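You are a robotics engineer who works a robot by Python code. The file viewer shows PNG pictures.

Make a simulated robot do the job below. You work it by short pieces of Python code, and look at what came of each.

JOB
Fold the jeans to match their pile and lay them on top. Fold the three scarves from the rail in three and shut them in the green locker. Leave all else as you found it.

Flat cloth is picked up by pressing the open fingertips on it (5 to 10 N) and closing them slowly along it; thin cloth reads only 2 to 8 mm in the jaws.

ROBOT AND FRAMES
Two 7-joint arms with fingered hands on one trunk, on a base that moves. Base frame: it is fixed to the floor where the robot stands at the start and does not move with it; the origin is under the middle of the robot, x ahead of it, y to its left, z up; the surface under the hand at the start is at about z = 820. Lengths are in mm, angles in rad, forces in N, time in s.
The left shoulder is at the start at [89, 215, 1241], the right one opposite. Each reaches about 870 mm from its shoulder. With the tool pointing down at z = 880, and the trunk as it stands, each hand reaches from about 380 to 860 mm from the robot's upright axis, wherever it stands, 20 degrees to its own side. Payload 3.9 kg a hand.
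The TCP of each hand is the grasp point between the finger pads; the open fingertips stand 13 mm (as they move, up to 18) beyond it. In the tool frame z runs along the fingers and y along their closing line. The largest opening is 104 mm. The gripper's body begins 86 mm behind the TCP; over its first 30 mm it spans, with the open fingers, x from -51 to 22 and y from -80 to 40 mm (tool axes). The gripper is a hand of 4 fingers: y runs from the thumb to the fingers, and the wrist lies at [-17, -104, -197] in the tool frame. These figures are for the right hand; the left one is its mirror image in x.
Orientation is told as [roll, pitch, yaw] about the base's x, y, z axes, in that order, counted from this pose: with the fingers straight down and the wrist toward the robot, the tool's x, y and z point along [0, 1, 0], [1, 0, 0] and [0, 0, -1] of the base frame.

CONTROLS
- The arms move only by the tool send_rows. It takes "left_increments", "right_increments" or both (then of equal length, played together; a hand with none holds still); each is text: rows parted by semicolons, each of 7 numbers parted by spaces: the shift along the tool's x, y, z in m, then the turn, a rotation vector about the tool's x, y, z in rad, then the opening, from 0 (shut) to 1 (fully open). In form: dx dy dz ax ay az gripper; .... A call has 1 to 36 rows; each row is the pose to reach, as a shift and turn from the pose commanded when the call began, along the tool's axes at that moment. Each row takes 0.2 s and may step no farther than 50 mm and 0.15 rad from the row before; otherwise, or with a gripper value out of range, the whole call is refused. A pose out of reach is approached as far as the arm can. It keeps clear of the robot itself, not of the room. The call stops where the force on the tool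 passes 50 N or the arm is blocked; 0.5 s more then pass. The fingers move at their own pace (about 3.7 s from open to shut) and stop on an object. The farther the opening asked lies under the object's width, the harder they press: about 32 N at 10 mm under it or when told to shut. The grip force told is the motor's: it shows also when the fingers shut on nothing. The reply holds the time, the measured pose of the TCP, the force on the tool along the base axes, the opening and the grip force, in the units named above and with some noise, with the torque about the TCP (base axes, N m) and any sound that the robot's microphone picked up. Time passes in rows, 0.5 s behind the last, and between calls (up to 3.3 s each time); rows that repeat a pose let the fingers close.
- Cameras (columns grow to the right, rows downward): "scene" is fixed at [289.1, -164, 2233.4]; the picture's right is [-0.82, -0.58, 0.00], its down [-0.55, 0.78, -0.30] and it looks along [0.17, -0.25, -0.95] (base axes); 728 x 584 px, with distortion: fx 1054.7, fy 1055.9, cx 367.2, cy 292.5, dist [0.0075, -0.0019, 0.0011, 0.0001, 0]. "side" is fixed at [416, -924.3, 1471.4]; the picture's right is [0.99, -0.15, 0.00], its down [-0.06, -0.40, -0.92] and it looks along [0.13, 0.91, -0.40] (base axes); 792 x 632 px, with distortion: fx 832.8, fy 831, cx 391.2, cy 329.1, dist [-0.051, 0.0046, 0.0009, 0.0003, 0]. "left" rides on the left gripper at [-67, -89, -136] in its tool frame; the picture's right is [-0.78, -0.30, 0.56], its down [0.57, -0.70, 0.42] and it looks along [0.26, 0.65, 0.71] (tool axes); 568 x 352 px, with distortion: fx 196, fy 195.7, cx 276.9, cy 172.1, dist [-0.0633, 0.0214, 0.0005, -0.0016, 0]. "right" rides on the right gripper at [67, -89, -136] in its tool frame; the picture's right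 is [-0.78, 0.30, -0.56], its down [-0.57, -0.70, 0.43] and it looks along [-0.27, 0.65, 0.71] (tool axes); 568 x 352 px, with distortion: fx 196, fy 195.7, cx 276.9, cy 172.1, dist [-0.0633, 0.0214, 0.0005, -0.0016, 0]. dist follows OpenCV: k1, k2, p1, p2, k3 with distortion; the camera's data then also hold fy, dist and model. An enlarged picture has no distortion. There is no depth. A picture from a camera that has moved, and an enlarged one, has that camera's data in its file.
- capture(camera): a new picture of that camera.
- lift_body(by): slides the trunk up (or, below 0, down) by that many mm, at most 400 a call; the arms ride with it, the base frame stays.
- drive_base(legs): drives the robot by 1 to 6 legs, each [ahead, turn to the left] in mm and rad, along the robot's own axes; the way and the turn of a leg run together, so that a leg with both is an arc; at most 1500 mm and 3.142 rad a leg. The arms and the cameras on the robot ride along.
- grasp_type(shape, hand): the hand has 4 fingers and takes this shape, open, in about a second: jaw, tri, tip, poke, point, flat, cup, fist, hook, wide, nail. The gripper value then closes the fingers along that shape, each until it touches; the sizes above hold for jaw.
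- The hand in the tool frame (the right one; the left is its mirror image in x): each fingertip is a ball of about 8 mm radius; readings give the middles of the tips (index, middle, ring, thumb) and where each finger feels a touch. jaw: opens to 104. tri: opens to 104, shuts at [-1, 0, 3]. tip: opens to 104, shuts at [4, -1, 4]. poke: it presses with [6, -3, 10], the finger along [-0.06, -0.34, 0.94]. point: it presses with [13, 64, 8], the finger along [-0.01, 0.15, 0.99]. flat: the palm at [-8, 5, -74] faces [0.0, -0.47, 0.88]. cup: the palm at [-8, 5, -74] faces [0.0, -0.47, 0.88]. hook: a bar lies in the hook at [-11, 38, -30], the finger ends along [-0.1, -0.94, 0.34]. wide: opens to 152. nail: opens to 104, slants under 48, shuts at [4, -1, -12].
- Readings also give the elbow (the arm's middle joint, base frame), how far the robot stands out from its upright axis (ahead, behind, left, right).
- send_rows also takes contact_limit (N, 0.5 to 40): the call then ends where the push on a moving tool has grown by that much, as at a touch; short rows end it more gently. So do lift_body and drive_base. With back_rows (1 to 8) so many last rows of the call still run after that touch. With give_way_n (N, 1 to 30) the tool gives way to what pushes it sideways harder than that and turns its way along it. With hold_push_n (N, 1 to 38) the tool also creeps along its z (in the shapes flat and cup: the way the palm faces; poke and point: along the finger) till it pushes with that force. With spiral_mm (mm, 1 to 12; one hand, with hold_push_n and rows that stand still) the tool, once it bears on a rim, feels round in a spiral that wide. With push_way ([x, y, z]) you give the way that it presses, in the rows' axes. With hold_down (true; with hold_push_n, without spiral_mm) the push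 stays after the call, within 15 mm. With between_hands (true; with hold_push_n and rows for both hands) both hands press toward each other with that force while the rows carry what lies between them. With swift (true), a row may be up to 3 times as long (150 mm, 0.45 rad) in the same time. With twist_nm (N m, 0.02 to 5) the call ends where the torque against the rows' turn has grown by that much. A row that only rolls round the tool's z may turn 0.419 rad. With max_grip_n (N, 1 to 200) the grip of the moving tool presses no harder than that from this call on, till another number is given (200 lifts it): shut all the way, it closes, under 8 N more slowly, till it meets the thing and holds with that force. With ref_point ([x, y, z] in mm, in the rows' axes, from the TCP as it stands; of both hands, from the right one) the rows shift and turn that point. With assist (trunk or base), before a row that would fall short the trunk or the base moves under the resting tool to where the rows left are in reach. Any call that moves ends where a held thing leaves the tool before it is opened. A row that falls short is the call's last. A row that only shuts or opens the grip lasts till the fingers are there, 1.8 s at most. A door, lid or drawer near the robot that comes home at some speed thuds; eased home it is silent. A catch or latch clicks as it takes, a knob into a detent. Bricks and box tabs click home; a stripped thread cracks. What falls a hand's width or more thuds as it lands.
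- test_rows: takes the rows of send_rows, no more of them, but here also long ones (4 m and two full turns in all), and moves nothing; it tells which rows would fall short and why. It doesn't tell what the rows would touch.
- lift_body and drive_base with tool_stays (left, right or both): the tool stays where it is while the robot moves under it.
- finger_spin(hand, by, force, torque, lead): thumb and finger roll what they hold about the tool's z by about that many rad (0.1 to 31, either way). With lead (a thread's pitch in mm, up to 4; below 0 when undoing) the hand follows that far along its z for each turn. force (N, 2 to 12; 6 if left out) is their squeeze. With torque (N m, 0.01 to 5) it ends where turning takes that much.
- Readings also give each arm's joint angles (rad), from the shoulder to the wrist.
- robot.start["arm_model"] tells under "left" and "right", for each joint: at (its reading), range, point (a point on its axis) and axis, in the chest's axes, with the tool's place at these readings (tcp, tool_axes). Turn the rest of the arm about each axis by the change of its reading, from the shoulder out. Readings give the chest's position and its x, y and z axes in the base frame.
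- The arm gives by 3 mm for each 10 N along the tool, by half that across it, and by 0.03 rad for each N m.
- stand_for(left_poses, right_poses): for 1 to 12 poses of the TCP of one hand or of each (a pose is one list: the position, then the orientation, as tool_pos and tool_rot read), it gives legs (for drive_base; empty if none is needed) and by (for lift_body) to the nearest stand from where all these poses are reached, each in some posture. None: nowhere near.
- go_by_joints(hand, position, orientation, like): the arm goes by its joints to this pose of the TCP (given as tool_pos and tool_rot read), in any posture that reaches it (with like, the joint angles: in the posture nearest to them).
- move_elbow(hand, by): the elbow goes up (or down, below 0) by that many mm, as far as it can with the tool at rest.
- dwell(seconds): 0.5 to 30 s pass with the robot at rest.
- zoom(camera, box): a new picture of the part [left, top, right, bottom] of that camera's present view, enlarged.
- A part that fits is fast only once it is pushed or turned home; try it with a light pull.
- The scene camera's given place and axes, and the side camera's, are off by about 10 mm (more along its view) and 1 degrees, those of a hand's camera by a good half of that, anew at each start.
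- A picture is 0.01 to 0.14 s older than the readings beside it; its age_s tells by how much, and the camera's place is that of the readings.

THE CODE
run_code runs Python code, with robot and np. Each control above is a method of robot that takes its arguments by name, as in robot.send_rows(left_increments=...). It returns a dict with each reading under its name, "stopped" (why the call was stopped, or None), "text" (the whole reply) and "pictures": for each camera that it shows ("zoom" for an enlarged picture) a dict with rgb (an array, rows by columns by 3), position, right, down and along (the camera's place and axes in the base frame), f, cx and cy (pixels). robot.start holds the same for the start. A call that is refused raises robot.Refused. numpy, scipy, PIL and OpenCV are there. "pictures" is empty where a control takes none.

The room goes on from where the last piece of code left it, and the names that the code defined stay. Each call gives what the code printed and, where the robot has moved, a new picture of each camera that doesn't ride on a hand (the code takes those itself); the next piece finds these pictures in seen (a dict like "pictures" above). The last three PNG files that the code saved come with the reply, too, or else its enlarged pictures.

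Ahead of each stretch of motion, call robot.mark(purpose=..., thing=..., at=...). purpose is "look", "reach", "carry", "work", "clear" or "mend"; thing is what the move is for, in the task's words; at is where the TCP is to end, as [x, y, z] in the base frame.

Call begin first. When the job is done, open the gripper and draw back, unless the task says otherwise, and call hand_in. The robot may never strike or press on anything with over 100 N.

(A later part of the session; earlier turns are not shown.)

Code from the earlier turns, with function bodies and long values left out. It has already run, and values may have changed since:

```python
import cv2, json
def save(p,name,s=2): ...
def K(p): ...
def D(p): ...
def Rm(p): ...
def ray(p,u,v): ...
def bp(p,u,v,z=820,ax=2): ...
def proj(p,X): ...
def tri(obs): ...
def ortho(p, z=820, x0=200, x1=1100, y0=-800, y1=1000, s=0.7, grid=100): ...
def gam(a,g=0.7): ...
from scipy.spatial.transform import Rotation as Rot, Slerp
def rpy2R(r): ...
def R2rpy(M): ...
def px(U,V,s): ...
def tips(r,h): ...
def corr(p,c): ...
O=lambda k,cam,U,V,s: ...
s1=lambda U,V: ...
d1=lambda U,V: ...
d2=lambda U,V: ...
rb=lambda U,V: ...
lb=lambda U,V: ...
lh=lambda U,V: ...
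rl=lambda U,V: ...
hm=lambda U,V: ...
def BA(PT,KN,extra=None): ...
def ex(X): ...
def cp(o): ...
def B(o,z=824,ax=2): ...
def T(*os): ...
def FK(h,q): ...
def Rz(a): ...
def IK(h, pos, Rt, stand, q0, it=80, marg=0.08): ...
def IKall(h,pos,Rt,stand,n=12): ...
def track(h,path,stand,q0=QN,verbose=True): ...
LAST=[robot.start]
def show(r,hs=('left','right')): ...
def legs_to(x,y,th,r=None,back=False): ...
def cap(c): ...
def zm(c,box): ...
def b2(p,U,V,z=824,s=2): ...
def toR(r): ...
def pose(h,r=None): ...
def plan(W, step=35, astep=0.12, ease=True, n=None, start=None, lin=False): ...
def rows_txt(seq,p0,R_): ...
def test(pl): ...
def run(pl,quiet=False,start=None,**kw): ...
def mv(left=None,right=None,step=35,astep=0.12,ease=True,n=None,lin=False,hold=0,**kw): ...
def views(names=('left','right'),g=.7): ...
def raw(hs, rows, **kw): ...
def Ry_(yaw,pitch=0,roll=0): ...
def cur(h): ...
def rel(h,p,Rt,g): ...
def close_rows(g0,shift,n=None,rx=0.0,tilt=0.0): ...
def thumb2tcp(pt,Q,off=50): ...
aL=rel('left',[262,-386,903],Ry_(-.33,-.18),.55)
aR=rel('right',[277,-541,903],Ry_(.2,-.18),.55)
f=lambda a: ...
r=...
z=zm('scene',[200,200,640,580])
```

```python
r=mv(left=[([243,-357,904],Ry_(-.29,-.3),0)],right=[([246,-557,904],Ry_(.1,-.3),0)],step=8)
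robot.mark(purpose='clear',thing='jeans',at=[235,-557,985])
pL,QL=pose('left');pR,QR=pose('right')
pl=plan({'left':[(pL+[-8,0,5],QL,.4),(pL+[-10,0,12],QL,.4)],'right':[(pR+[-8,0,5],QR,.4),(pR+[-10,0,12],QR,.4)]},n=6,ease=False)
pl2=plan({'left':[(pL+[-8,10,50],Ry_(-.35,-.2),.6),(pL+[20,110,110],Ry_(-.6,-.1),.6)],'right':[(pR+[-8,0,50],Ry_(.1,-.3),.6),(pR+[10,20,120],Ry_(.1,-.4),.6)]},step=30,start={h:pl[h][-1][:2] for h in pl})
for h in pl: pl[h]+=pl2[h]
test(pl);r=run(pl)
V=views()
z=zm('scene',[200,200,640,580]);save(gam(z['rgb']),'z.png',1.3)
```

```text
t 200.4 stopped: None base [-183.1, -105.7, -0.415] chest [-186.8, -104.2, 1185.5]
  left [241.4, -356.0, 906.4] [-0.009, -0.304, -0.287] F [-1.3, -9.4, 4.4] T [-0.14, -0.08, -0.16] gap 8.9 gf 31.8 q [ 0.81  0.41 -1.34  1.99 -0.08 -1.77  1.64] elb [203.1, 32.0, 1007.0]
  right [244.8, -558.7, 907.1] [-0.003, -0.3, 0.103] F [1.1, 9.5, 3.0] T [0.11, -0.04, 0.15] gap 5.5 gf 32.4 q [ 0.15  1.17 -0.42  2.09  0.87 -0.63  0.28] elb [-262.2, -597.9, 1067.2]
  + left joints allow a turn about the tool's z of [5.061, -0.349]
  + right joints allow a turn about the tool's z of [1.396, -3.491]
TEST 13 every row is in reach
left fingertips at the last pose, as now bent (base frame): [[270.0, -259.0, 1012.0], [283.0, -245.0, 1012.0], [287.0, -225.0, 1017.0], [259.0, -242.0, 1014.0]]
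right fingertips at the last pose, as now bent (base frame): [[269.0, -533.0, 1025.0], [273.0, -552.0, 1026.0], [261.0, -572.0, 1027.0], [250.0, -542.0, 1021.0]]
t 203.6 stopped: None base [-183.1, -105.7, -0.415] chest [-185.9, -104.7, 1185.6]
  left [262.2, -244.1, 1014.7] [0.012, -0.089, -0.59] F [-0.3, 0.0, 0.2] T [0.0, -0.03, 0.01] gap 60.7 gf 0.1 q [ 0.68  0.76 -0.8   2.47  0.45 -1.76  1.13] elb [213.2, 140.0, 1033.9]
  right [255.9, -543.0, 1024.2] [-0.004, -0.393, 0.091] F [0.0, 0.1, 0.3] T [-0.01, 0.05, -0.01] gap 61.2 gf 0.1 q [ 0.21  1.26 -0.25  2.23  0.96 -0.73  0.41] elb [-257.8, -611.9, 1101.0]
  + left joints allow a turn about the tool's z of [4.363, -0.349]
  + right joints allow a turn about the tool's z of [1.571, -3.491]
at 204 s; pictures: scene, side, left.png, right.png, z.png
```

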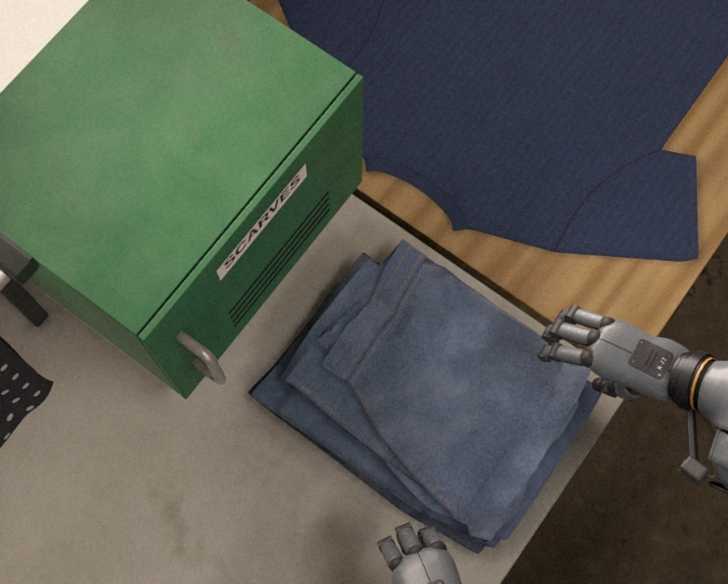

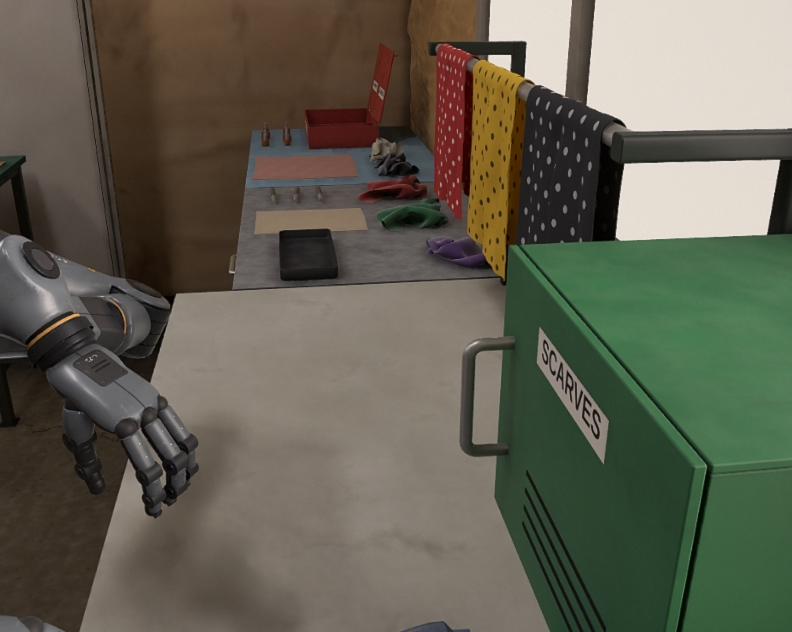

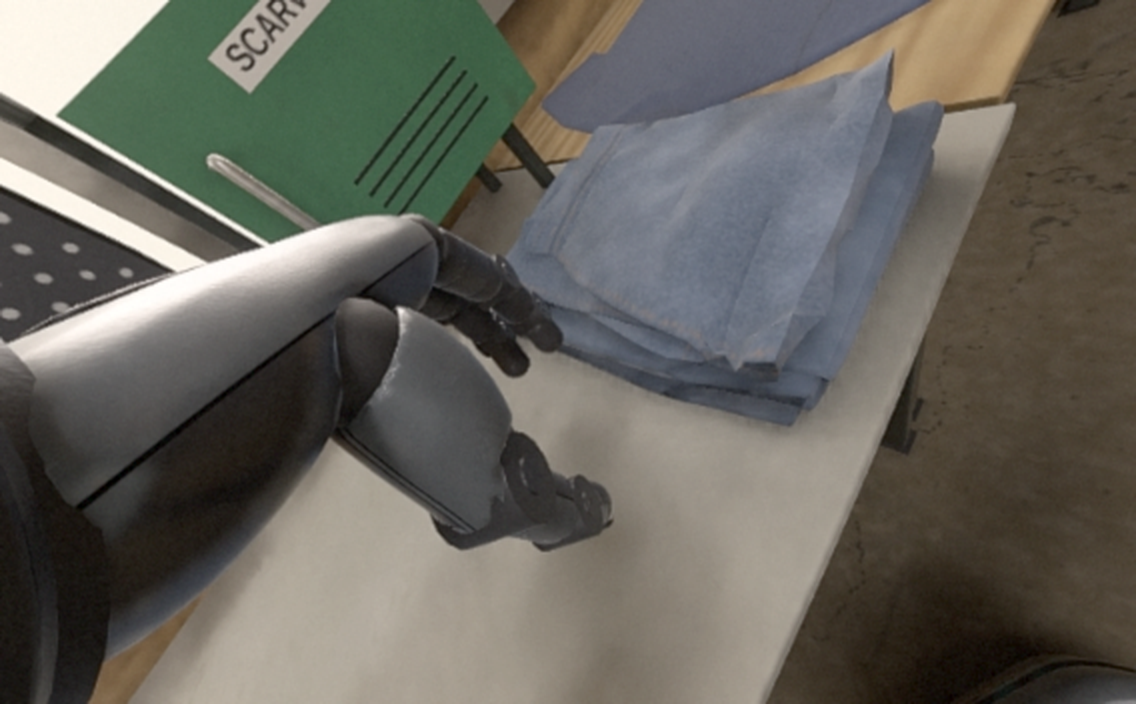

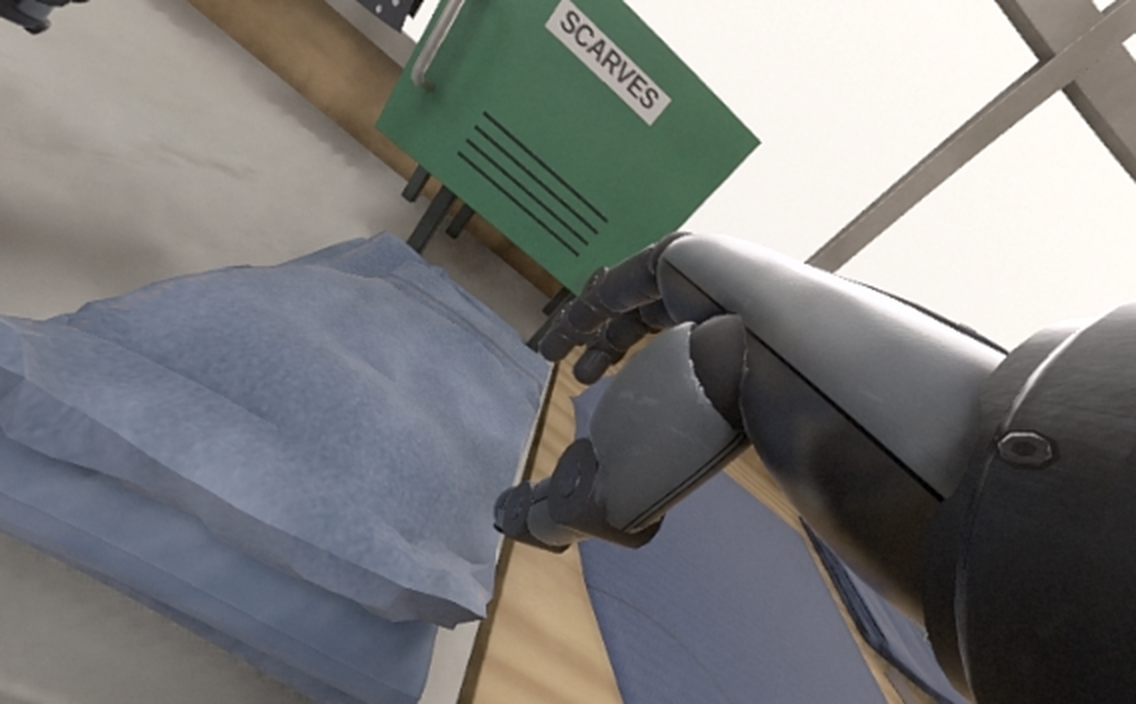

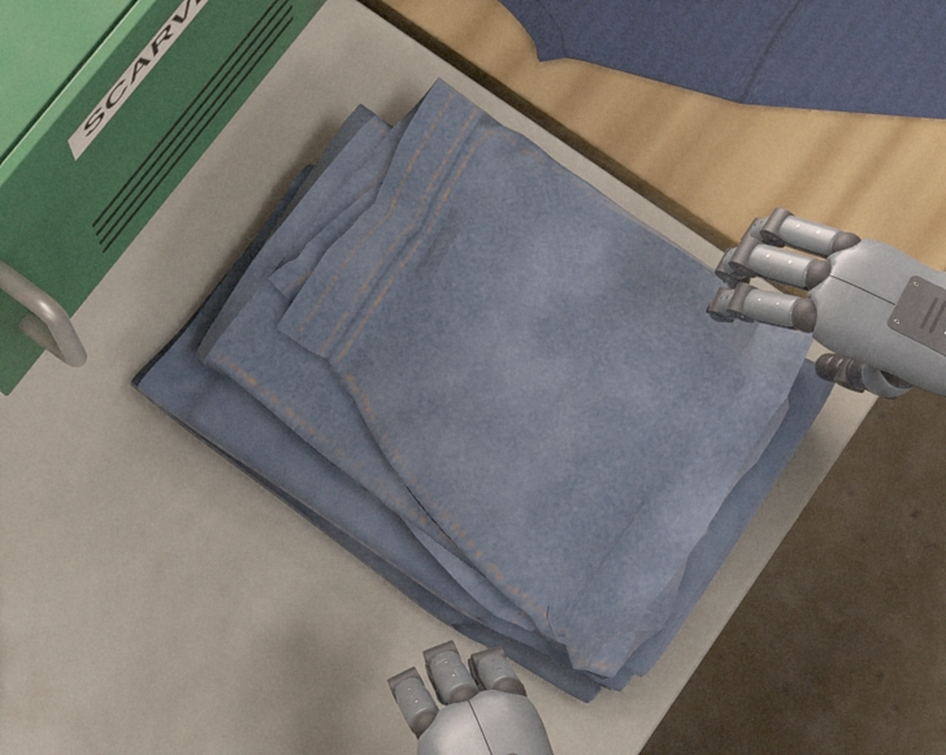

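```python
zl=zm('left',[240,10,490,225]);zr=zm('right',[0,100,290,352])
save(gam(zl['rgb']),'zl.png',2)
Lc,Rc=V['left'],V['right']
print('nose L',tri([(Lc,*px(775,365,2)),(z,*px(614,678,1.3))]),'nose R',tri([(Lc,*px(892,52,2)),(Rc,*px(487,612,2))]))
print('waist R',tri([(Lc,*px(600,126,2)),(z,*px(439,79,1.3))]),'waist L',tri([(Lc,*px(553,254,2)),(z,*px(328,359,1.3))]))
def sweep(p1,p2,x0,x1,y0,y1,zs,s=1.0,win=21):
    def hp(im):
        g=cv2.cvtColor(im,cv2.COLOR_RGB2GRAY).astype(np.float32);return cv2.GaussianBlur(g,(0,0),2)-cv2.GaussianBlur(g,(0,0),12)
    sc=[]
    for zz in zs:
        a=hp(ortho(p1,zz,x0,x1,y0,y1,s,0));b_=hp(ortho(p2,zz,x0,x1,y0,y1,s,0));G=lambda m:cv2.GaussianBlur(m,(0,0),win)
        sc.append(G(a*b_)/np.sqrt(G(a*a)*G(b_*b_)+1e-6))
    sc=np.array(sc);return np.array(zs)[sc.argmax(0)],sc.max(0)
Hh,Sc=sweep(z,zl,180,620,-620,-290,list(range(870,975,3)),win=18)
for x in range(560,200,-30): print(x,[ '%d(%.1f)'%(Hh[620-x,-290-y],Sc[620-x,-290-y]) for y in range(-370,-580,-35)])
save(ortho(z,905,x0=150,x1=650,y0=-650,y1=-250,s=1.8),'o1.png',1)
```

```text
nose L (array([ 223.1, -327.4,  917.9]), [0.3, 0.3]) nose R (array([ 242.5, -594.7,  904.4]), [1.1, 1.1])
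waist R (array([ 537.2, -588.2,  905.7]), [1.9, 1.9]) waist L (array([ 484.4, -391.5,  900.4]), [0.8, 0.8])
560 ['909(0.3)', '933(0.3)', '906(0.4)', '906(0.5)', '885(0.3)', '945(0.1)']
530 ['873(0.3)', '909(0.2)', '909(0.2)', '909(0.3)', '885(0.4)', '876(0.2)']
500 ['897(0.6)', '909(0.4)', '912(0.5)', '915(0.5)', '888(0.2)', '921(0.1)']
470 ['906(0.7)', '909(0.6)', '912(0.5)', '924(0.4)', '912(0.3)', '894(0.2)']
440 ['903(0.7)', '912(0.6)', '912(0.3)', '915(0.3)', '900(0.3)', '921(0.2)']
410 ['909(0.7)', '918(0.7)', '918(0.7)', '915(0.7)', '909(0.6)', '918(0.2)']
380 ['906(0.7)', '921(0.8)', '918(0.8)', '912(0.7)', '909(0.7)', '912(0.3)']
350 ['921(0.8)', '924(0.7)', '921(0.7)', '915(0.5)', '909(0.5)', '900(0.3)']
320 ['921(0.8)', '927(0.7)', '924(0.6)', '927(0.5)', '909(0.3)', '972(0.3)']
290 ['915(0.8)', '927(0.7)', '924(0.6)', '924(0.6)', '933(0.4)', '936(0.5)']
260 ['912(0.8)', '915(0.9)', '915(0.9)', '915(0.7)', '933(0.3)', '936(0.5)']
230 ['915(0.6)', '915(0.7)', '912(0.8)', '906(0.6)', '894(0.3)', '870(0.3)']
at 204 s; pictures: zl.png, o1.png
```

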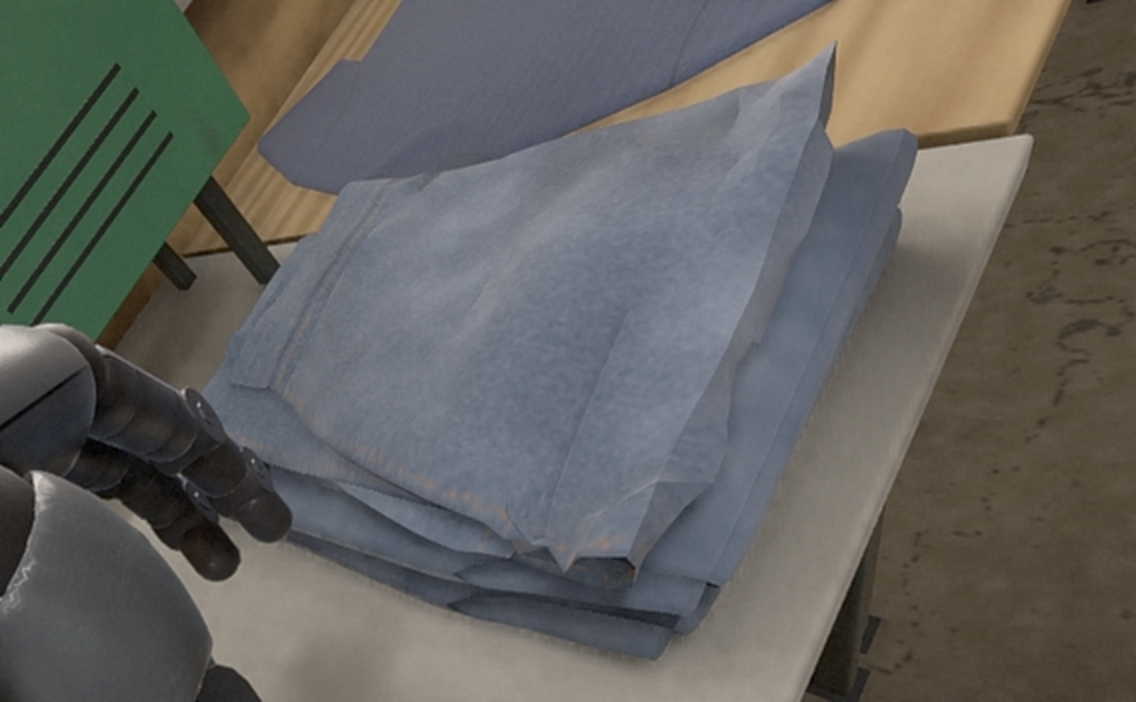

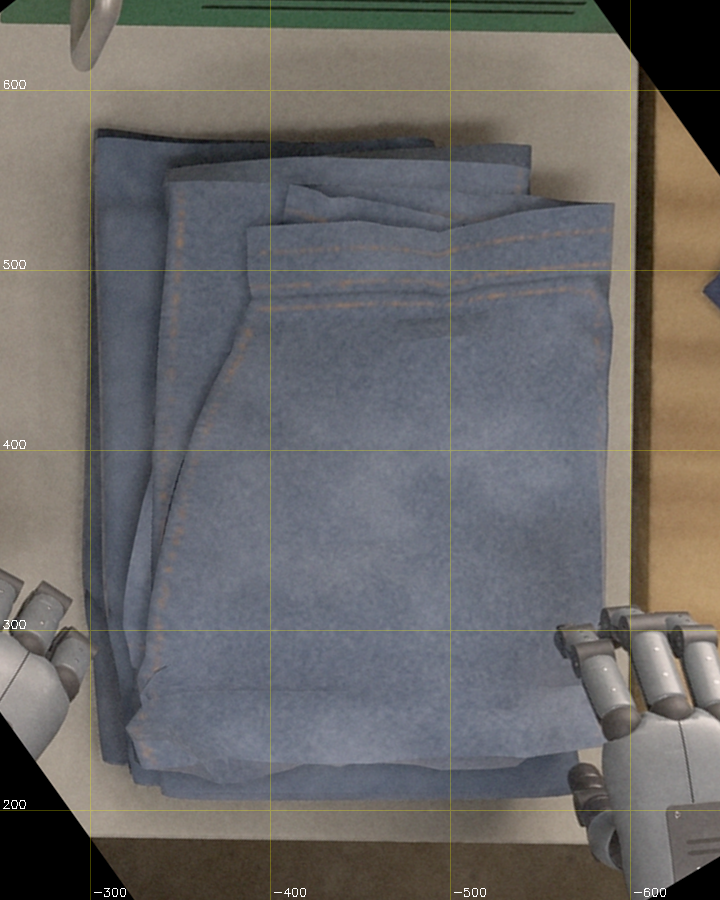

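```python
def HS(psi): # handshake, right hand
    z=np.array([np.cos(psi),np.sin(psi),0]);y=np.array([np.sin(psi),-np.cos(psi),0]);return np.array([np.cross(y,z),y,z]).T
HG=np.array([620.,-602,0]);BAR=np.array([579.,-280,1119])
def doorpose(th,psi,deep=8): 
    Q=HS(psi);return HG+Rz(th)@(BAR-HG)+deep*Q[:,2],Q
st=(-183,-106,-.415,1185)
path=[([380,-400,1080],Rot.from_matrix(Slerp([0,1],Rot.from_matrix([pose('right')[1],HS(0)]))(.5).as_matrix()).as_matrix()),([500,-280,1119],HS(0))]+[doorpose(t,t*.66) for t in np.linspace(0,1.9,8)]
o=track('right',path,st,cur('right'))
print(tri([(Lc,*px(214,161,2)),(cp(s1(0,0)),*px(400,562,1.5)),(cp(d1(0,0)),*px(417,296,1.5))]))
```

```text
right [ 380 -400 1080] err 0 0.00 [ 0.32  0.3  -0.49  2.04 -0.27 -0.85  1.39] elb [-124. -445.  927.] wr [ 160. -398. 1119.]
   right [ 500 -280 1119] err 0 0.00 [ 0.73 -0.24 -0.61  1.17 -1.17 -1.15  2.87] elb [  11. -313.  988.] wr [ 303. -176. 1102.]
   right [ 587. -280. 1119.] err 10 0.26 [ 1.16 -0.25 -0.68  0.58 -0.96 -1.08  2.92] elb [  73. -307. 1078.] wr [ 389. -177. 1102.]
   right [ 502. -301. 1119.] err 0 0.00 [ 0.68 -0.09 -0.64  1.34 -0.98 -0.97  2.79] elb [  -3. -357.  973.] wr [ 290. -234. 1102.]
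   right [ 426. -345. 1119.] err 0 0.00 [ 0.35 -0.03 -0.53  1.78 -0.76 -0.74  2.36] elb [ -84. -358.  921.] wr [ 205. -316. 1102.]
   right [ 365. -407. 1119.] err 0 0.00 [ 0.19  0.16 -0.39  2.09 -0.18 -0.66  1.94] elb [-144. -401.  908.] wr [ 142. -418. 1102.]
   right [ 322. -483. 1119.] err 0 0.00 [ 0.13  0.54 -0.18  2.18  0.53 -0.55  1.68] elb [-203. -495.  940.] wr [ 105. -533. 1102.]
   right [ 302. -568. 1119.] err 0 0.00 [ 0.17  0.99 -0.03  1.98  1.69 -0.42  1.  ] elb [-241. -584. 1033.] wr [  97. -656. 1102.]
   right [ 305. -654. 1119.] err 0 0.00 [ 0.45  0.69  0.28  1.47  1.84 -1.1   0.59] elb [-143. -562. 1007.] wr [ 119. -778. 1102.]
   right [ 331. -737. 1119.] err 19 0.02 [ 1.18  0.77  0.52  0.27  1.51 -1.6   0.08] elb [ -32. -585. 1170.] wr [ 156. -876. 1103.]
(array([ 578.4, -281.1, 1162. ]), [2.4, 0.3, 2.5])
at 204 s; pictures: none, as the robot has not moved
```

```python
def HS(psi,dn=0.0):
    Q=np.array([[0,0,1.],[0,-1,0],[1,0,0]]).T
    return Rz(psi)@Rot.from_euler('y',dn).as_matrix()@Q
def doorpose(th,psi,deep=5,dn=0): 
    Q=HS(psi,dn);return HG+Rz(th)@(BAR-HG)+deep*Q[:,2],Q
for ps0,dn in [(.45,0),(.4,.25)]:
    print(ps0,dn)
    Q0=HS(ps0,dn)
    path=[([380,-400,1080],Slerp([0,1],Rot.from_matrix([pose('right')[1],Q0]))(.5).as_matrix()),(BAR-70*Q0[:,2],Q0)]+[doorpose(t,ps0+t*.42,dn=dn) for t in np.linspace(0,1.8,7)]
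    o=track('right',path,st,cur('right'))
```

```text
0.45 0
   right [ 380 -400 1080] err 0 0.00 [ 0.4   0.51 -0.45  2.08  0.22 -0.82  1.25] elb [-124. -505.  959.] wr [ 170. -448. 1138.]
   right [ 516. -310. 1119.] err 0 0.00 [ 0.57 -0.21 -0.38  1.39 -0.78 -0.55  2.35] elb [ -19. -324.  960.] wr [ 294. -302. 1102.]
   right [ 584. -278. 1119.] err 0 0.00 [ 0.86 -0.21 -0.38  0.97 -1.   -0.5   2.76] elb [  35. -331. 1014.] wr [ 361. -269. 1102.]
   right [ 490. -304. 1119.] err 0 0.00 [ 0.51 -0.1  -0.46  1.56 -0.5  -0.55  2.17] elb [ -38. -352.  946.] wr [ 268. -323. 1102.]
   right [ 408. -356. 1119.] err 0 0.00 [ 0.33  0.16 -0.44  1.96 -0.01 -0.61  1.86] elb [-106. -411.  921.] wr [ 191. -403. 1102.]
   right [ 346. -430. 1119.] err 0 0.00 [ 0.22  0.51 -0.28  2.14  0.57 -0.55  1.64] elb [-175. -495.  941.] wr [ 136. -504. 1102.]
   right [ 308. -519. 1119.] err 0 0.00 [ 0.19  1.   -0.13  2.06  1.6  -0.36  1.1 ] elb [-236. -587. 1037.] wr [ 109. -619. 1102.]
   right [ 298. -616. 1119.] err 0 0.00 [ 0.35  0.7   0.23  1.65  1.84 -1.    0.66] elb [-168. -556.  995.] wr [ 113. -740. 1102.]
   right [ 318. -710. 1119.] err 0 0.00 [ 0.84  0.7   0.37  0.84  1.78 -1.46  0.32] elb [ -65. -577. 1080.] wr [ 150. -857. 1102.]
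0.4 0.25
   right [ 380 -400 1080] err 0 0.00 [ 0.48  0.54 -0.5   2.08  0.18 -0.99  1.3 ] elb [-108. -516.  974.] wr [ 174. -430. 1161.]
   right [ 517. -306. 1136.] err 0 0.00 [ 0.77 -0.05 -0.54  1.47 -0.46 -0.98  2.2 ] elb [  14. -372.  991.] wr [ 297. -286. 1169.]
   right [ 583. -278. 1118.] err 0 0.00 [ 0.98 -0.12 -0.56  1.05 -0.52 -0.83  2.42] elb [  52. -353. 1037.] wr [ 364. -258. 1150.]
   right [ 490. -304. 1118.] err 0 0.00 [ 0.65  0.03 -0.56  1.62 -0.32 -0.92  2.09] elb [ -14. -391.  968.] wr [ 269. -311. 1150.]
   right [ 408. -356. 1118.] err 0 0.00 [ 0.44  0.22 -0.47  2.01 -0.01 -0.94  1.82] elb [ -82. -434.  938.] wr [ 190. -391. 1150.]
   right [ 346. -431. 1118.] err 0 0.00 [ 0.3   0.48 -0.25  2.19  0.48 -0.88  1.6 ] elb [-151. -495.  946.] wr [ 134. -493. 1150.]
   right [ 308. -520. 1118.] err 0 0.00 [ 0.23  0.77 -0.01  2.11  1.15 -0.78  1.25] elb [-205. -556.  991.] wr [ 106. -608. 1150.]
   right [ 298. -616. 1118.] err 0 0.00 [ 0.36  0.82  0.16  1.74  1.65 -0.99  0.77] elb [-180. -576. 1017.] wr [ 109. -729. 1150.]
   right [ 318. -711. 1118.] err 0 0.00 [ 0.78  0.79  0.22  1.02  1.73 -1.37  0.36] elb [ -87. -589. 1081.] wr [ 144. -847. 1150.]
at 204 s; pictures: none, as the robot has not moved
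```

```python
robot.mark(purpose='reach',thing='green locker',at=[583,-279,1118])
Q0=HS(.4,.25);BAR=np.array([579.,-280.5,1119])
Qm=Slerp([0,1],Rot.from_matrix([pose('right')[1],Q0]))(.55).as_matrix()
pl=plan({'left':[([340,-70,1060],Ry_(-.55,-.2),.6),([385,-10,1080],Ry_(-.45,-.3),.6)],'right':[([385,-420,1090],Qm,.36),(BAR-55*Q0[:,2],Q0,.36)]},step=40,astep=.135)
test(pl);r=run(pl)
V=views(('right',))
Rc=V['right']
im=gam(Rc['rgb']).copy()
print(proj(Rc,[[579,-280.5,1160],[580,-280.5,1055],[617,-280.5,1162],[617,-280.5,1053]])*2)
```

```text
TEST 14 left hand would fall short: row 7 (row 7: the arm would meet the robot's body; short by 17.0 mm and 0.017 rad; another posture of the arm reaches the last pose; with assist the robot looks for a place from which the rows are in reach)
left fingertips at the last pose, as now bent (base frame): [[415.0, -36.0, 1088.0], [424.0, -17.0, 1088.0], [433.0, 3.0, 1091.0], [351.0, 6.0, 1065.0]]
right fingertips at the last pose, as now bent (base frame): [[549.0, -333.0, 1143.0], [545.0, -336.0, 1122.0], [536.0, -339.0, 1102.0], [515.0, -262.0, 1133.0]]
t 205.5 stopped: None base [-183.2, -105.7, -0.415] chest [-186.5, -105.3, 1185.4]
  left [327.6, -91.4, 1053.8] [0.003, -0.18, -0.555] F [-0.1, -0.1, -0.2] T [0.0, -0.03, 0.0] gap 60.7 gf 0.0 q [ 0.33 -0.15  0.    2.51 -0.09 -1.99 -0.13] elb [56.1, -22.1, 923.0]
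  right [374.7, -427.3, 1086.9] [0.777, -0.407, -0.658] F [-0.5, -0.7, 0.4] T [0.03, 0.04, 0.09] gap 37.9 gf 0.0 q [ 0.46  0.55 -0.43  2.08  0.23 -0.97  1.26] elb [-118.0, -518.1, 974.0]
  + left hand out of reach, approached as far as the arm can row 7 (row 7: the arm would meet the robot's body; short by 17.0 mm and 0.017 rad)
  + left joints allow a turn about the tool's z of [0.0, 0.0]
  + right joints allow a turn about the tool's z of [1.396, -0.873]
[[269.795 230.188]
 [306.509 359.739]
 [283.814 223.501]
 [316.3   346.246]]
at 206 s; pictures: scene, side, right.png
```

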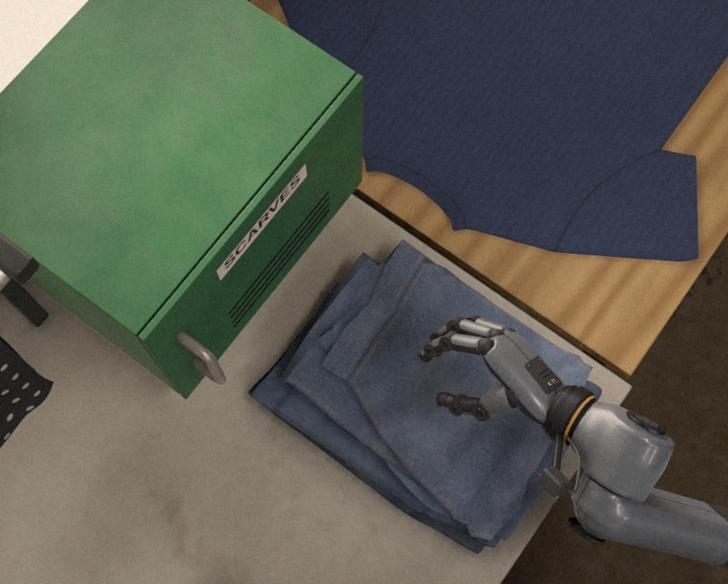

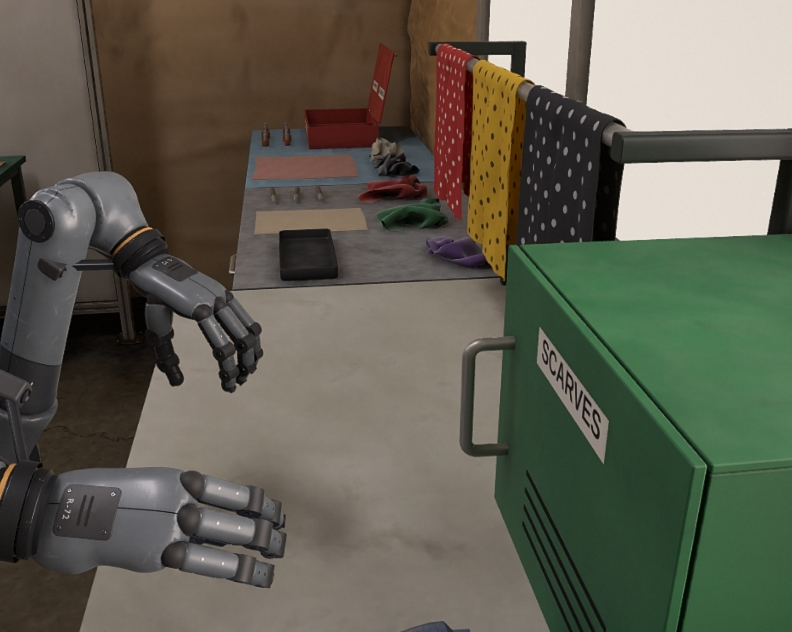

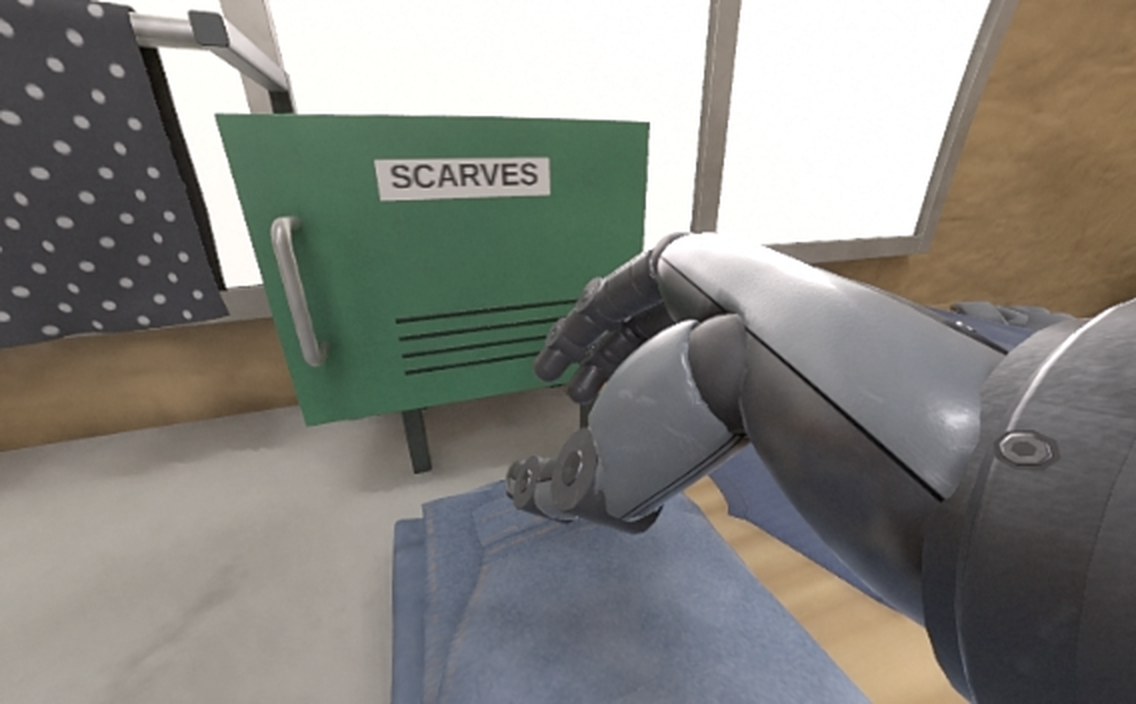

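```python
def go(pl,**kw):
    t=robot.test_rows(**{h+'_increments':rows_txt(s[:36],*pose(h)) for h,s in pl.items()})
    if not t['text'].startswith('every row'):
        print('NOT RUN:',t['text']);return None
    return run(pl,**kw)
def mv(left=None,right=None,step=35,astep=0.12,ease=True,n=None,lin=False,hold=0,**kw):
    pl=plan({h:w for h,w in (('left',left),('right',right)) if w},step,astep,ease,n,lin=lin)
    for h in pl: pl[h]+= [pl[h][-1]]*hold
    return go(pl,**kw)
print(tri([(Rc,*px(280,229,2)),(Lc,*px(214,161,2)),(cp(s1(0,0)),*px(400,562,1.5)),(cp(d1(0,0)),*px(417,296,1.5))]))
r=mv(left=[([460,30,1040],Ry_(-.3,-.25),.6)],right=[(BAR-55*Q0[:,2],Q0,.36)],step=35,astep=.135)
if r:
    V=views(('right',));Rc2=V['right']
    print(proj(Rc2,[[579,-280.5,1160],[580,-280.5,1055],[617,-280.5,1162],[617,-280.5,1053]])*2)
```

```text
(array([ 578.9, -282.9, 1161.7]), [4.2, 3.6, 1.8, 1.7])
t 207.6 stopped: None base [-183.1, -105.7, -0.415] chest [-185.8, -104.5, 1185.2]
  left [460.9, 30.4, 1040.0] [-0.002, -0.248, -0.302] F [-0.2, 0.4, -0.4] T [-0.06, -0.06, -0.03] gap 60.7 gf 0.0 q [ 0.27  0.33  0.31  2.24  0.3  -1.67  0.08] elb [107.0, 115.0, 931.8]
  right [530.9, -300.9, 1131.6] [1.314, 0.003, -1.169] F [1.1, -1.7, -0.2] T [0.04, 0.0, 0.27] gap 37.9 gf 0.1 q [ 0.89  0.11 -0.7   1.4  -0.35 -1.    2.41] elb [26.0, -413.1, 1020.1]
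  + left joints allow a turn about the tool's z of [3.84, -2.094]
  + right joints allow a turn about the tool's z of [1.571, -1.047]
[[437.409 403.116]
 [565.458 502.884]
 [413.374 391.262]
 [535.527 485.493]]
at 208 s; pictures: scene, side, right.png
```

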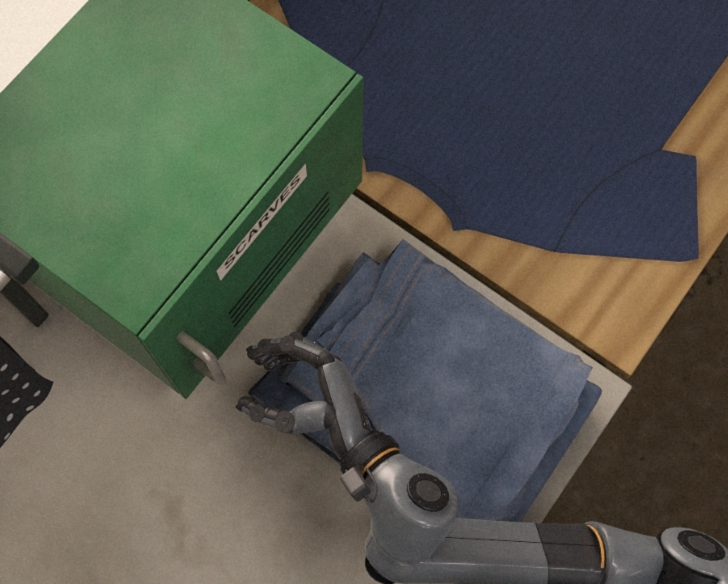

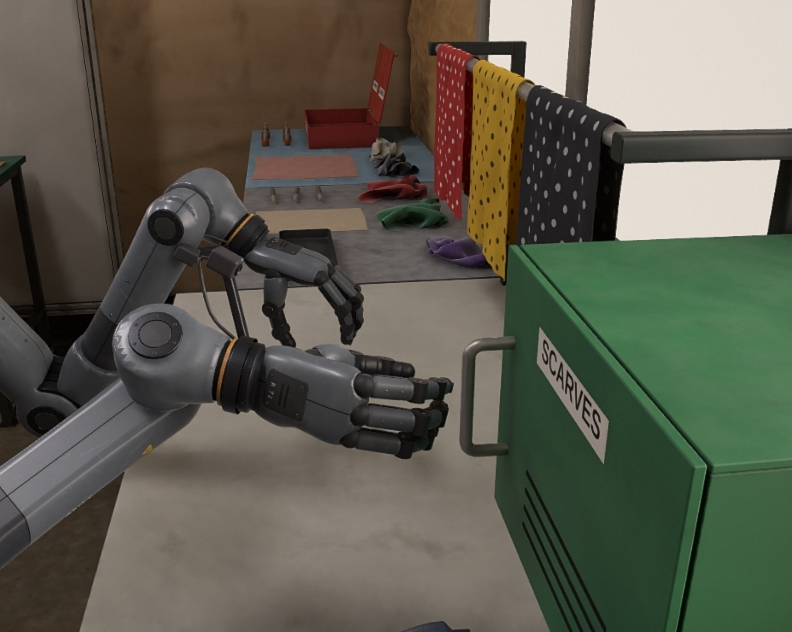

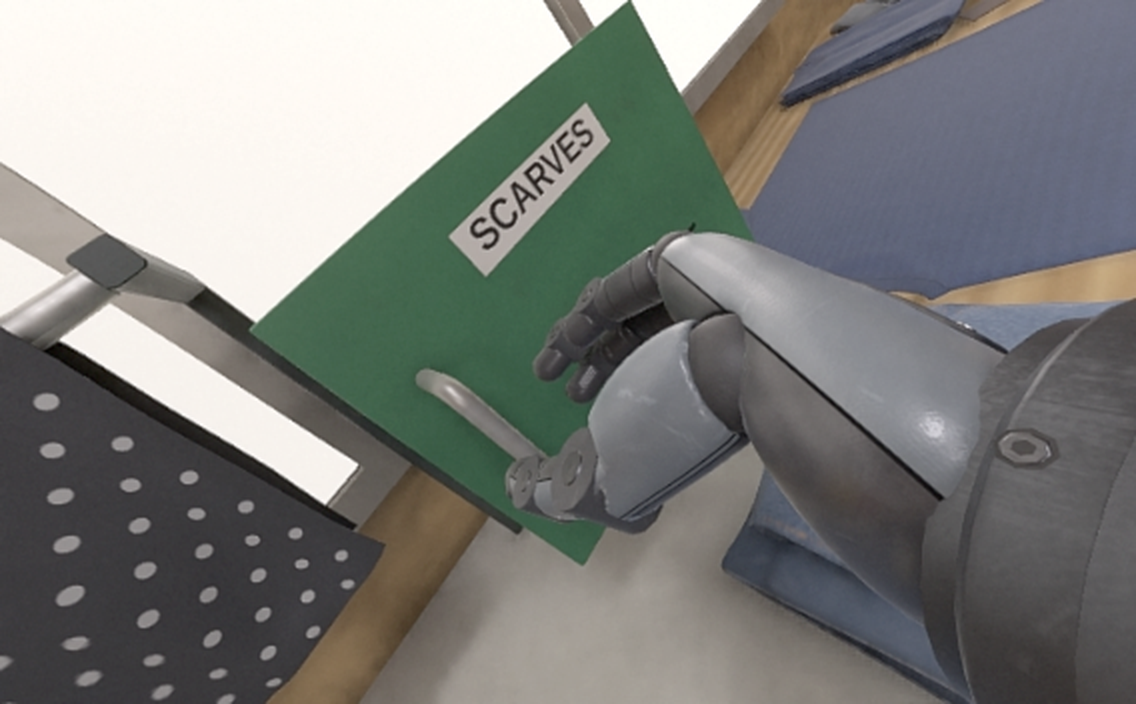

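```python
z=zm('scene',[150,300,330,440]);im=gam(z['rgb']).copy()
tp=tips(LAST[0],'right');print(tp.round())
for u,v in proj(z,tp): cv2.circle(im,(int(u),int(v)),3,(255,0,0),-1)
for u,v in proj(z,[[579,-280.5,1155],[579,-280.5,1119],[580,-280.5,1058],[617,-280.5,1162]]): cv2.circle(im,(int(u),int(v)),3,(255,255,0),-1)
save(im,'z.png',1.4)
zr=zm('right',[190,140,350,290]);im=gam(zr['rgb']).copy()
for u,v in proj(zr,tp): cv2.circle(im,(int(u),int(v)),2,(255,0,0),-1)
for u,v in proj(zr,[[579,-280.5,1155],[579,-280.5,1119],[580,-280.5,1058],[617,-280.5,1162]]): cv2.circle(im,(int(u),int(v)),2,(255,255,0),-1)
save(im,'zr.png',2)
```

```text
[[ 546. -323. 1139.]
 [ 543. -326. 1120.]
 [ 534. -330. 1100.]
 [ 523. -275. 1131.]]
at 208 s; pictures: z.png, zr.png
```

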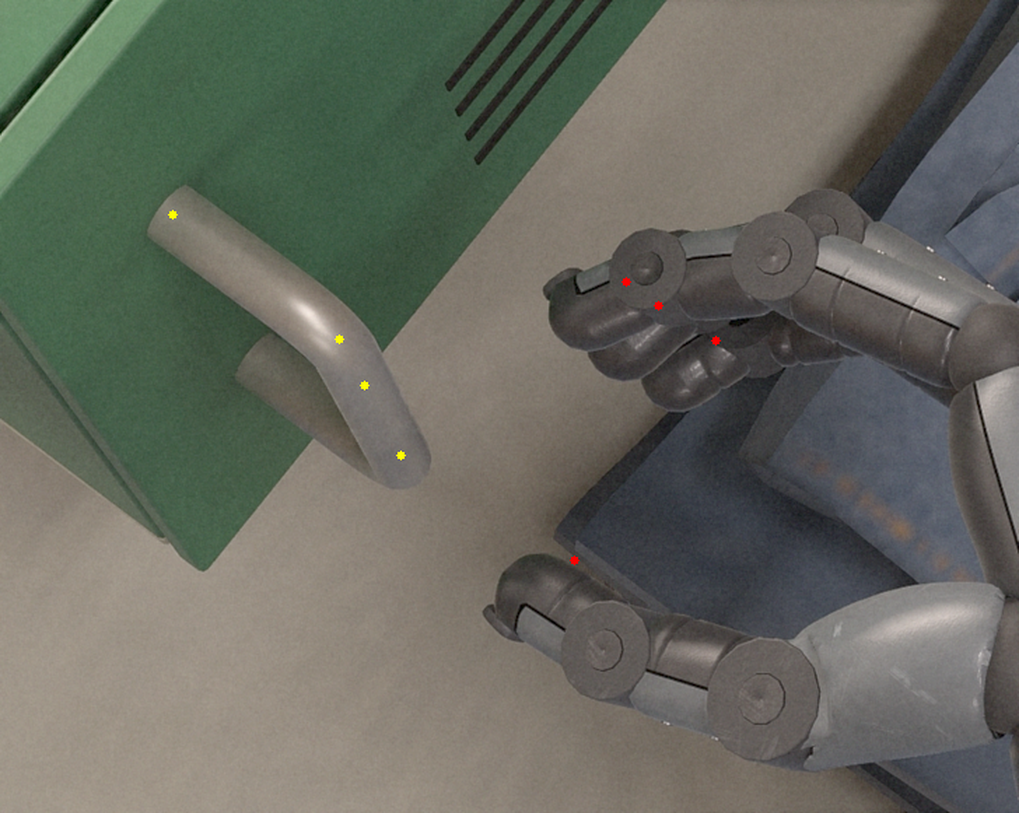

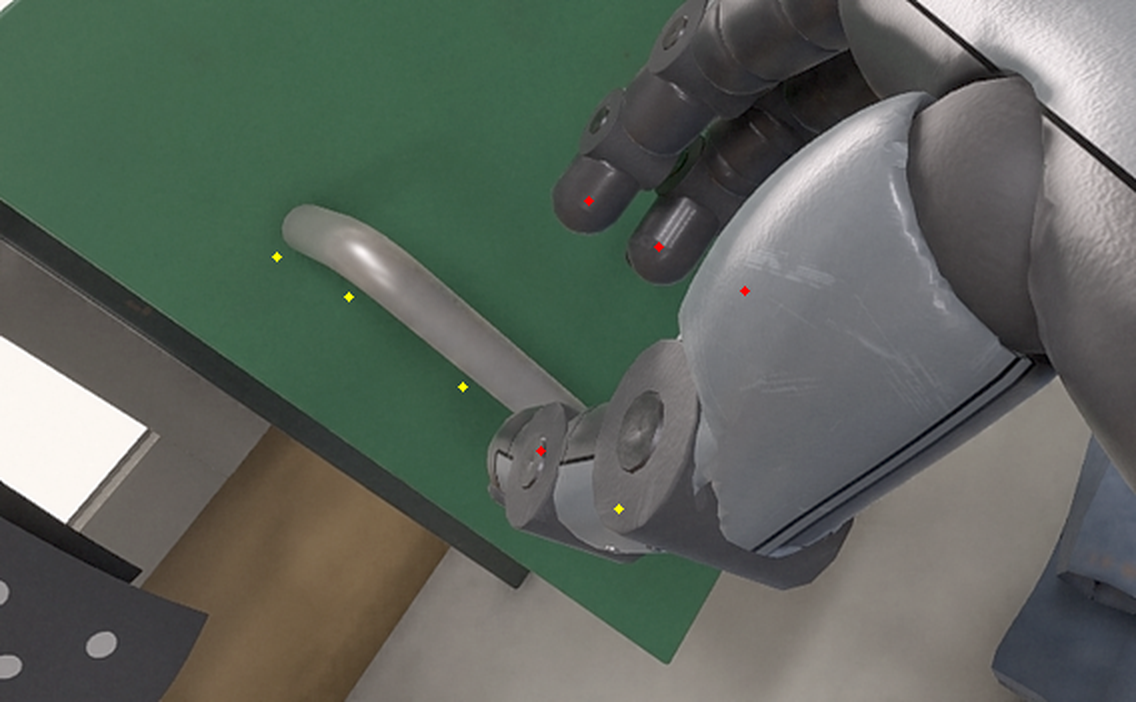

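```python
OFF=np.array([-3,-9.5,0]);BAR=np.array([579.,-280.5,1119])+OFF;HG=np.array([620.,-602,0])+OFF
r=mv(right=[(BAR-28*Q0[:,2],Q0,.36),(BAR+4*Q0[:,2],Q0,.36)],step=14,contact_limit=6)
if r and not r['stopped']:
    r=raw(('right',),[[0,0,0,0,0,0,0]]*2)
    print(r['right_fingertips'],r.get('right_touch'))
z=zm('scene',[150,300,330,440]);save(gam(z['rgb']),'z.png',1.2)
```

```text
t 210.3 stopped: None base [-183.1, -105.7, -0.415] chest [-185.8, -104.5, 1186.0]
  right [579.3, -288.0, 1118.9] [1.323, -0.004, -1.169] F [1.2, -1.7, -0.5] T [0.02, -0.04, 0.26] gap 37.9 gf 0.0 q [ 1.04  0.06 -0.76  1.11 -0.36 -0.88  2.57] elb [53.0, -396.1, 1053.1]
  + right joints allow a turn about the tool's z of [1.745, -0.873]
t 212.4 stopped: None base [-183.1, -105.8, -0.415] chest [-185.3, -104.9, 1186.0]
  right [580.5, -289.2, 1118.4] [1.316, -0.009, -1.169] F [4.8, -2.7, 0.4] T [-0.25, 0.06, 0.22] gap 2.6 gf 31.4 q [ 1.04  0.06 -0.77  1.11 -0.36 -0.88  2.56] elb [54.1, -395.9, 1054.0]
  + left_mean force [-0.05, 0.1, -0.1]
  + right_mean force [2.13, -2.26, -0.01]
  + right_touch [[6.8, 4.1, 0.5], [-11.5, 5.1, 2.5], [-29.5, 4.2, 2.7], [-1.7, -5.6, -0.2]]
  + right joints allow a turn about the tool's z of [1.745, -0.873]
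[[7.3, 7.0, 3.4], [-10.5, 9.9, 4.8], [-30.8, 9.0, 0.8], [0.3, -11.5, 1.7]] [[6.8, 4.1, 0.5], [-11.5, 5.1, 2.5], [-29.5, 4.2, 2.7], [-1.7, -5.6, -0.2]]
at 212 s; pictures: scene, side, z.png
```

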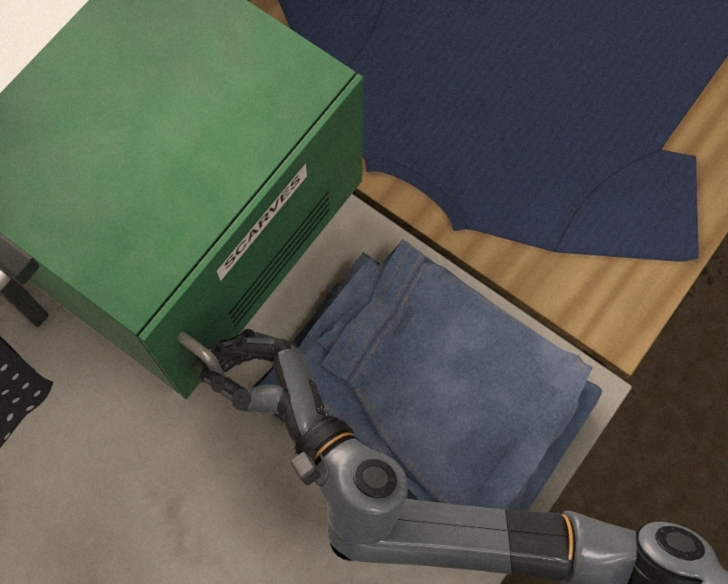

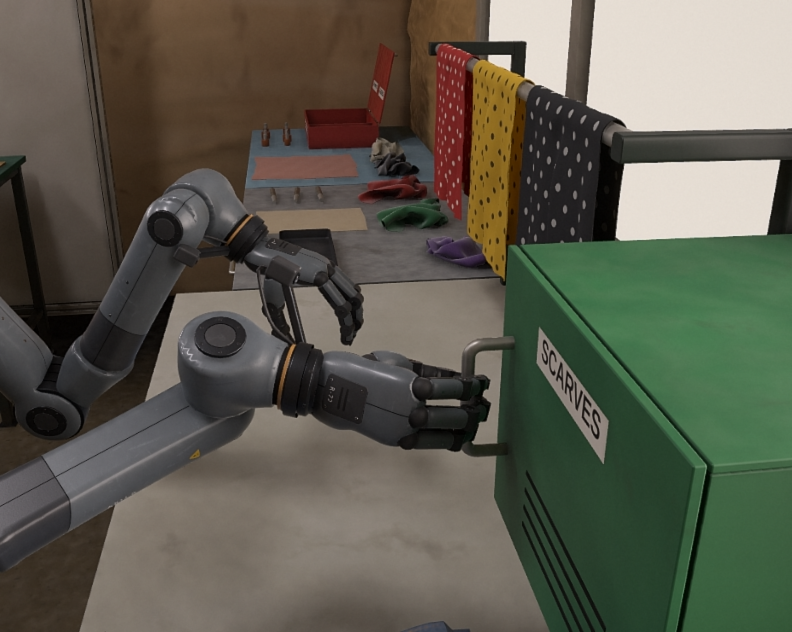

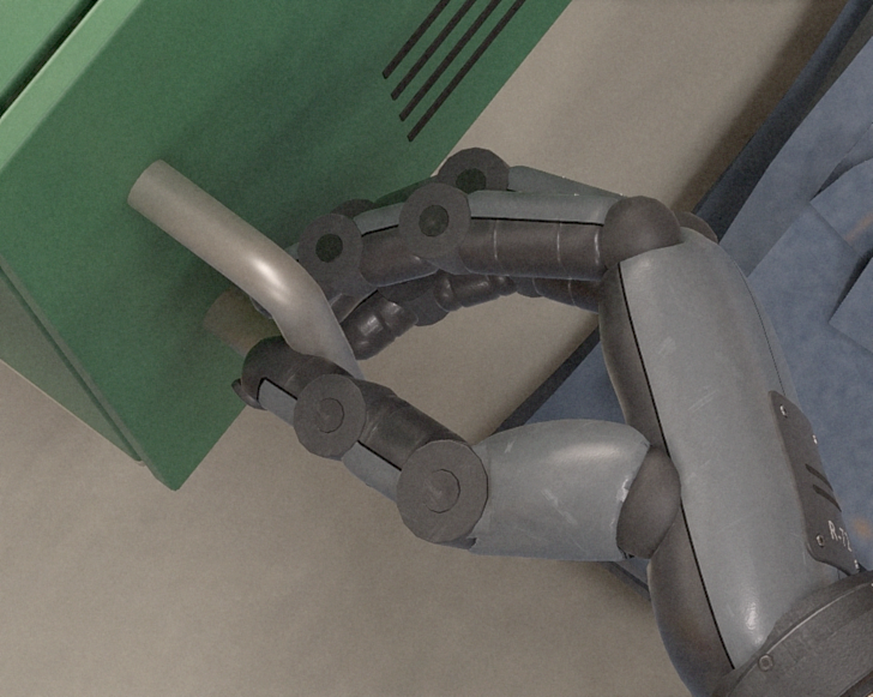

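```python
robot.mark(purpose='work',thing='green locker',at=[315,-715,1118])
p0,Qg=pose('right');PD0=p0.copy();QD0=Qg.copy()
def arc(p0,Q,hg,ths,k,g=0): return [(hg+Rz(t)@(p0-hg),Rz(k*t)@Q,g) for t in ths]
ths=[.008,.018,.03,.045,.065,.09,.13,.18,.24,.3,.35,.38]
r=go({'right':arc(p0,Qg,HG,ths,.42)},give_way_n=8)
print(r['text'][-400:] if r else '')
```

```text
t 215.2 stopped: None base [-183.1, -105.7, -0.415] chest [-186.2, -104.5, 1186.0]
  right [460.9, -323.4, 1117.4] [1.321, -0.007, -1.009] F [0.6, 1.2, 0.2] T [-0.21, 0.11, 0.2] gap 1.9 gf 32.2 q [ 0.69  0.34 -0.71  1.78 -0.18 -0.93  2.28] elb [-36.0, -472.0, 989.1]
  + right_touch [[6.8, 3.4, -3.1], [-12.2, 4.5, 1.1], [-29.5, 3.5, 1.2], [-0.5, -7.1, -3.0]]
  + right joints allow a turn about the tool's z of [1.92, -6.109]
.34, -0.709, 1.775, -0.182, -0.934, 2.285]
right_elbow: [-36.0, -472.0, 989.1]
right joints allow a turn about the tool's z of: [1.92, -6.109]
trunk travel left (down, up): [-638.0, 302.0]
robot x, y, heading: [-183.1, -105.7, -0.415]
stands out: [710.0, 240.0, 430.0, 340.0]
chest position: [-186.2, -104.5, 1186.0]
chest axes: [[0.9153, -0.4028, 0.0001], [0.4028, 0.9153, 0.0], [-0.0001, 0.0, 1.0]]
at 215 s; pictures: scene, side
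```

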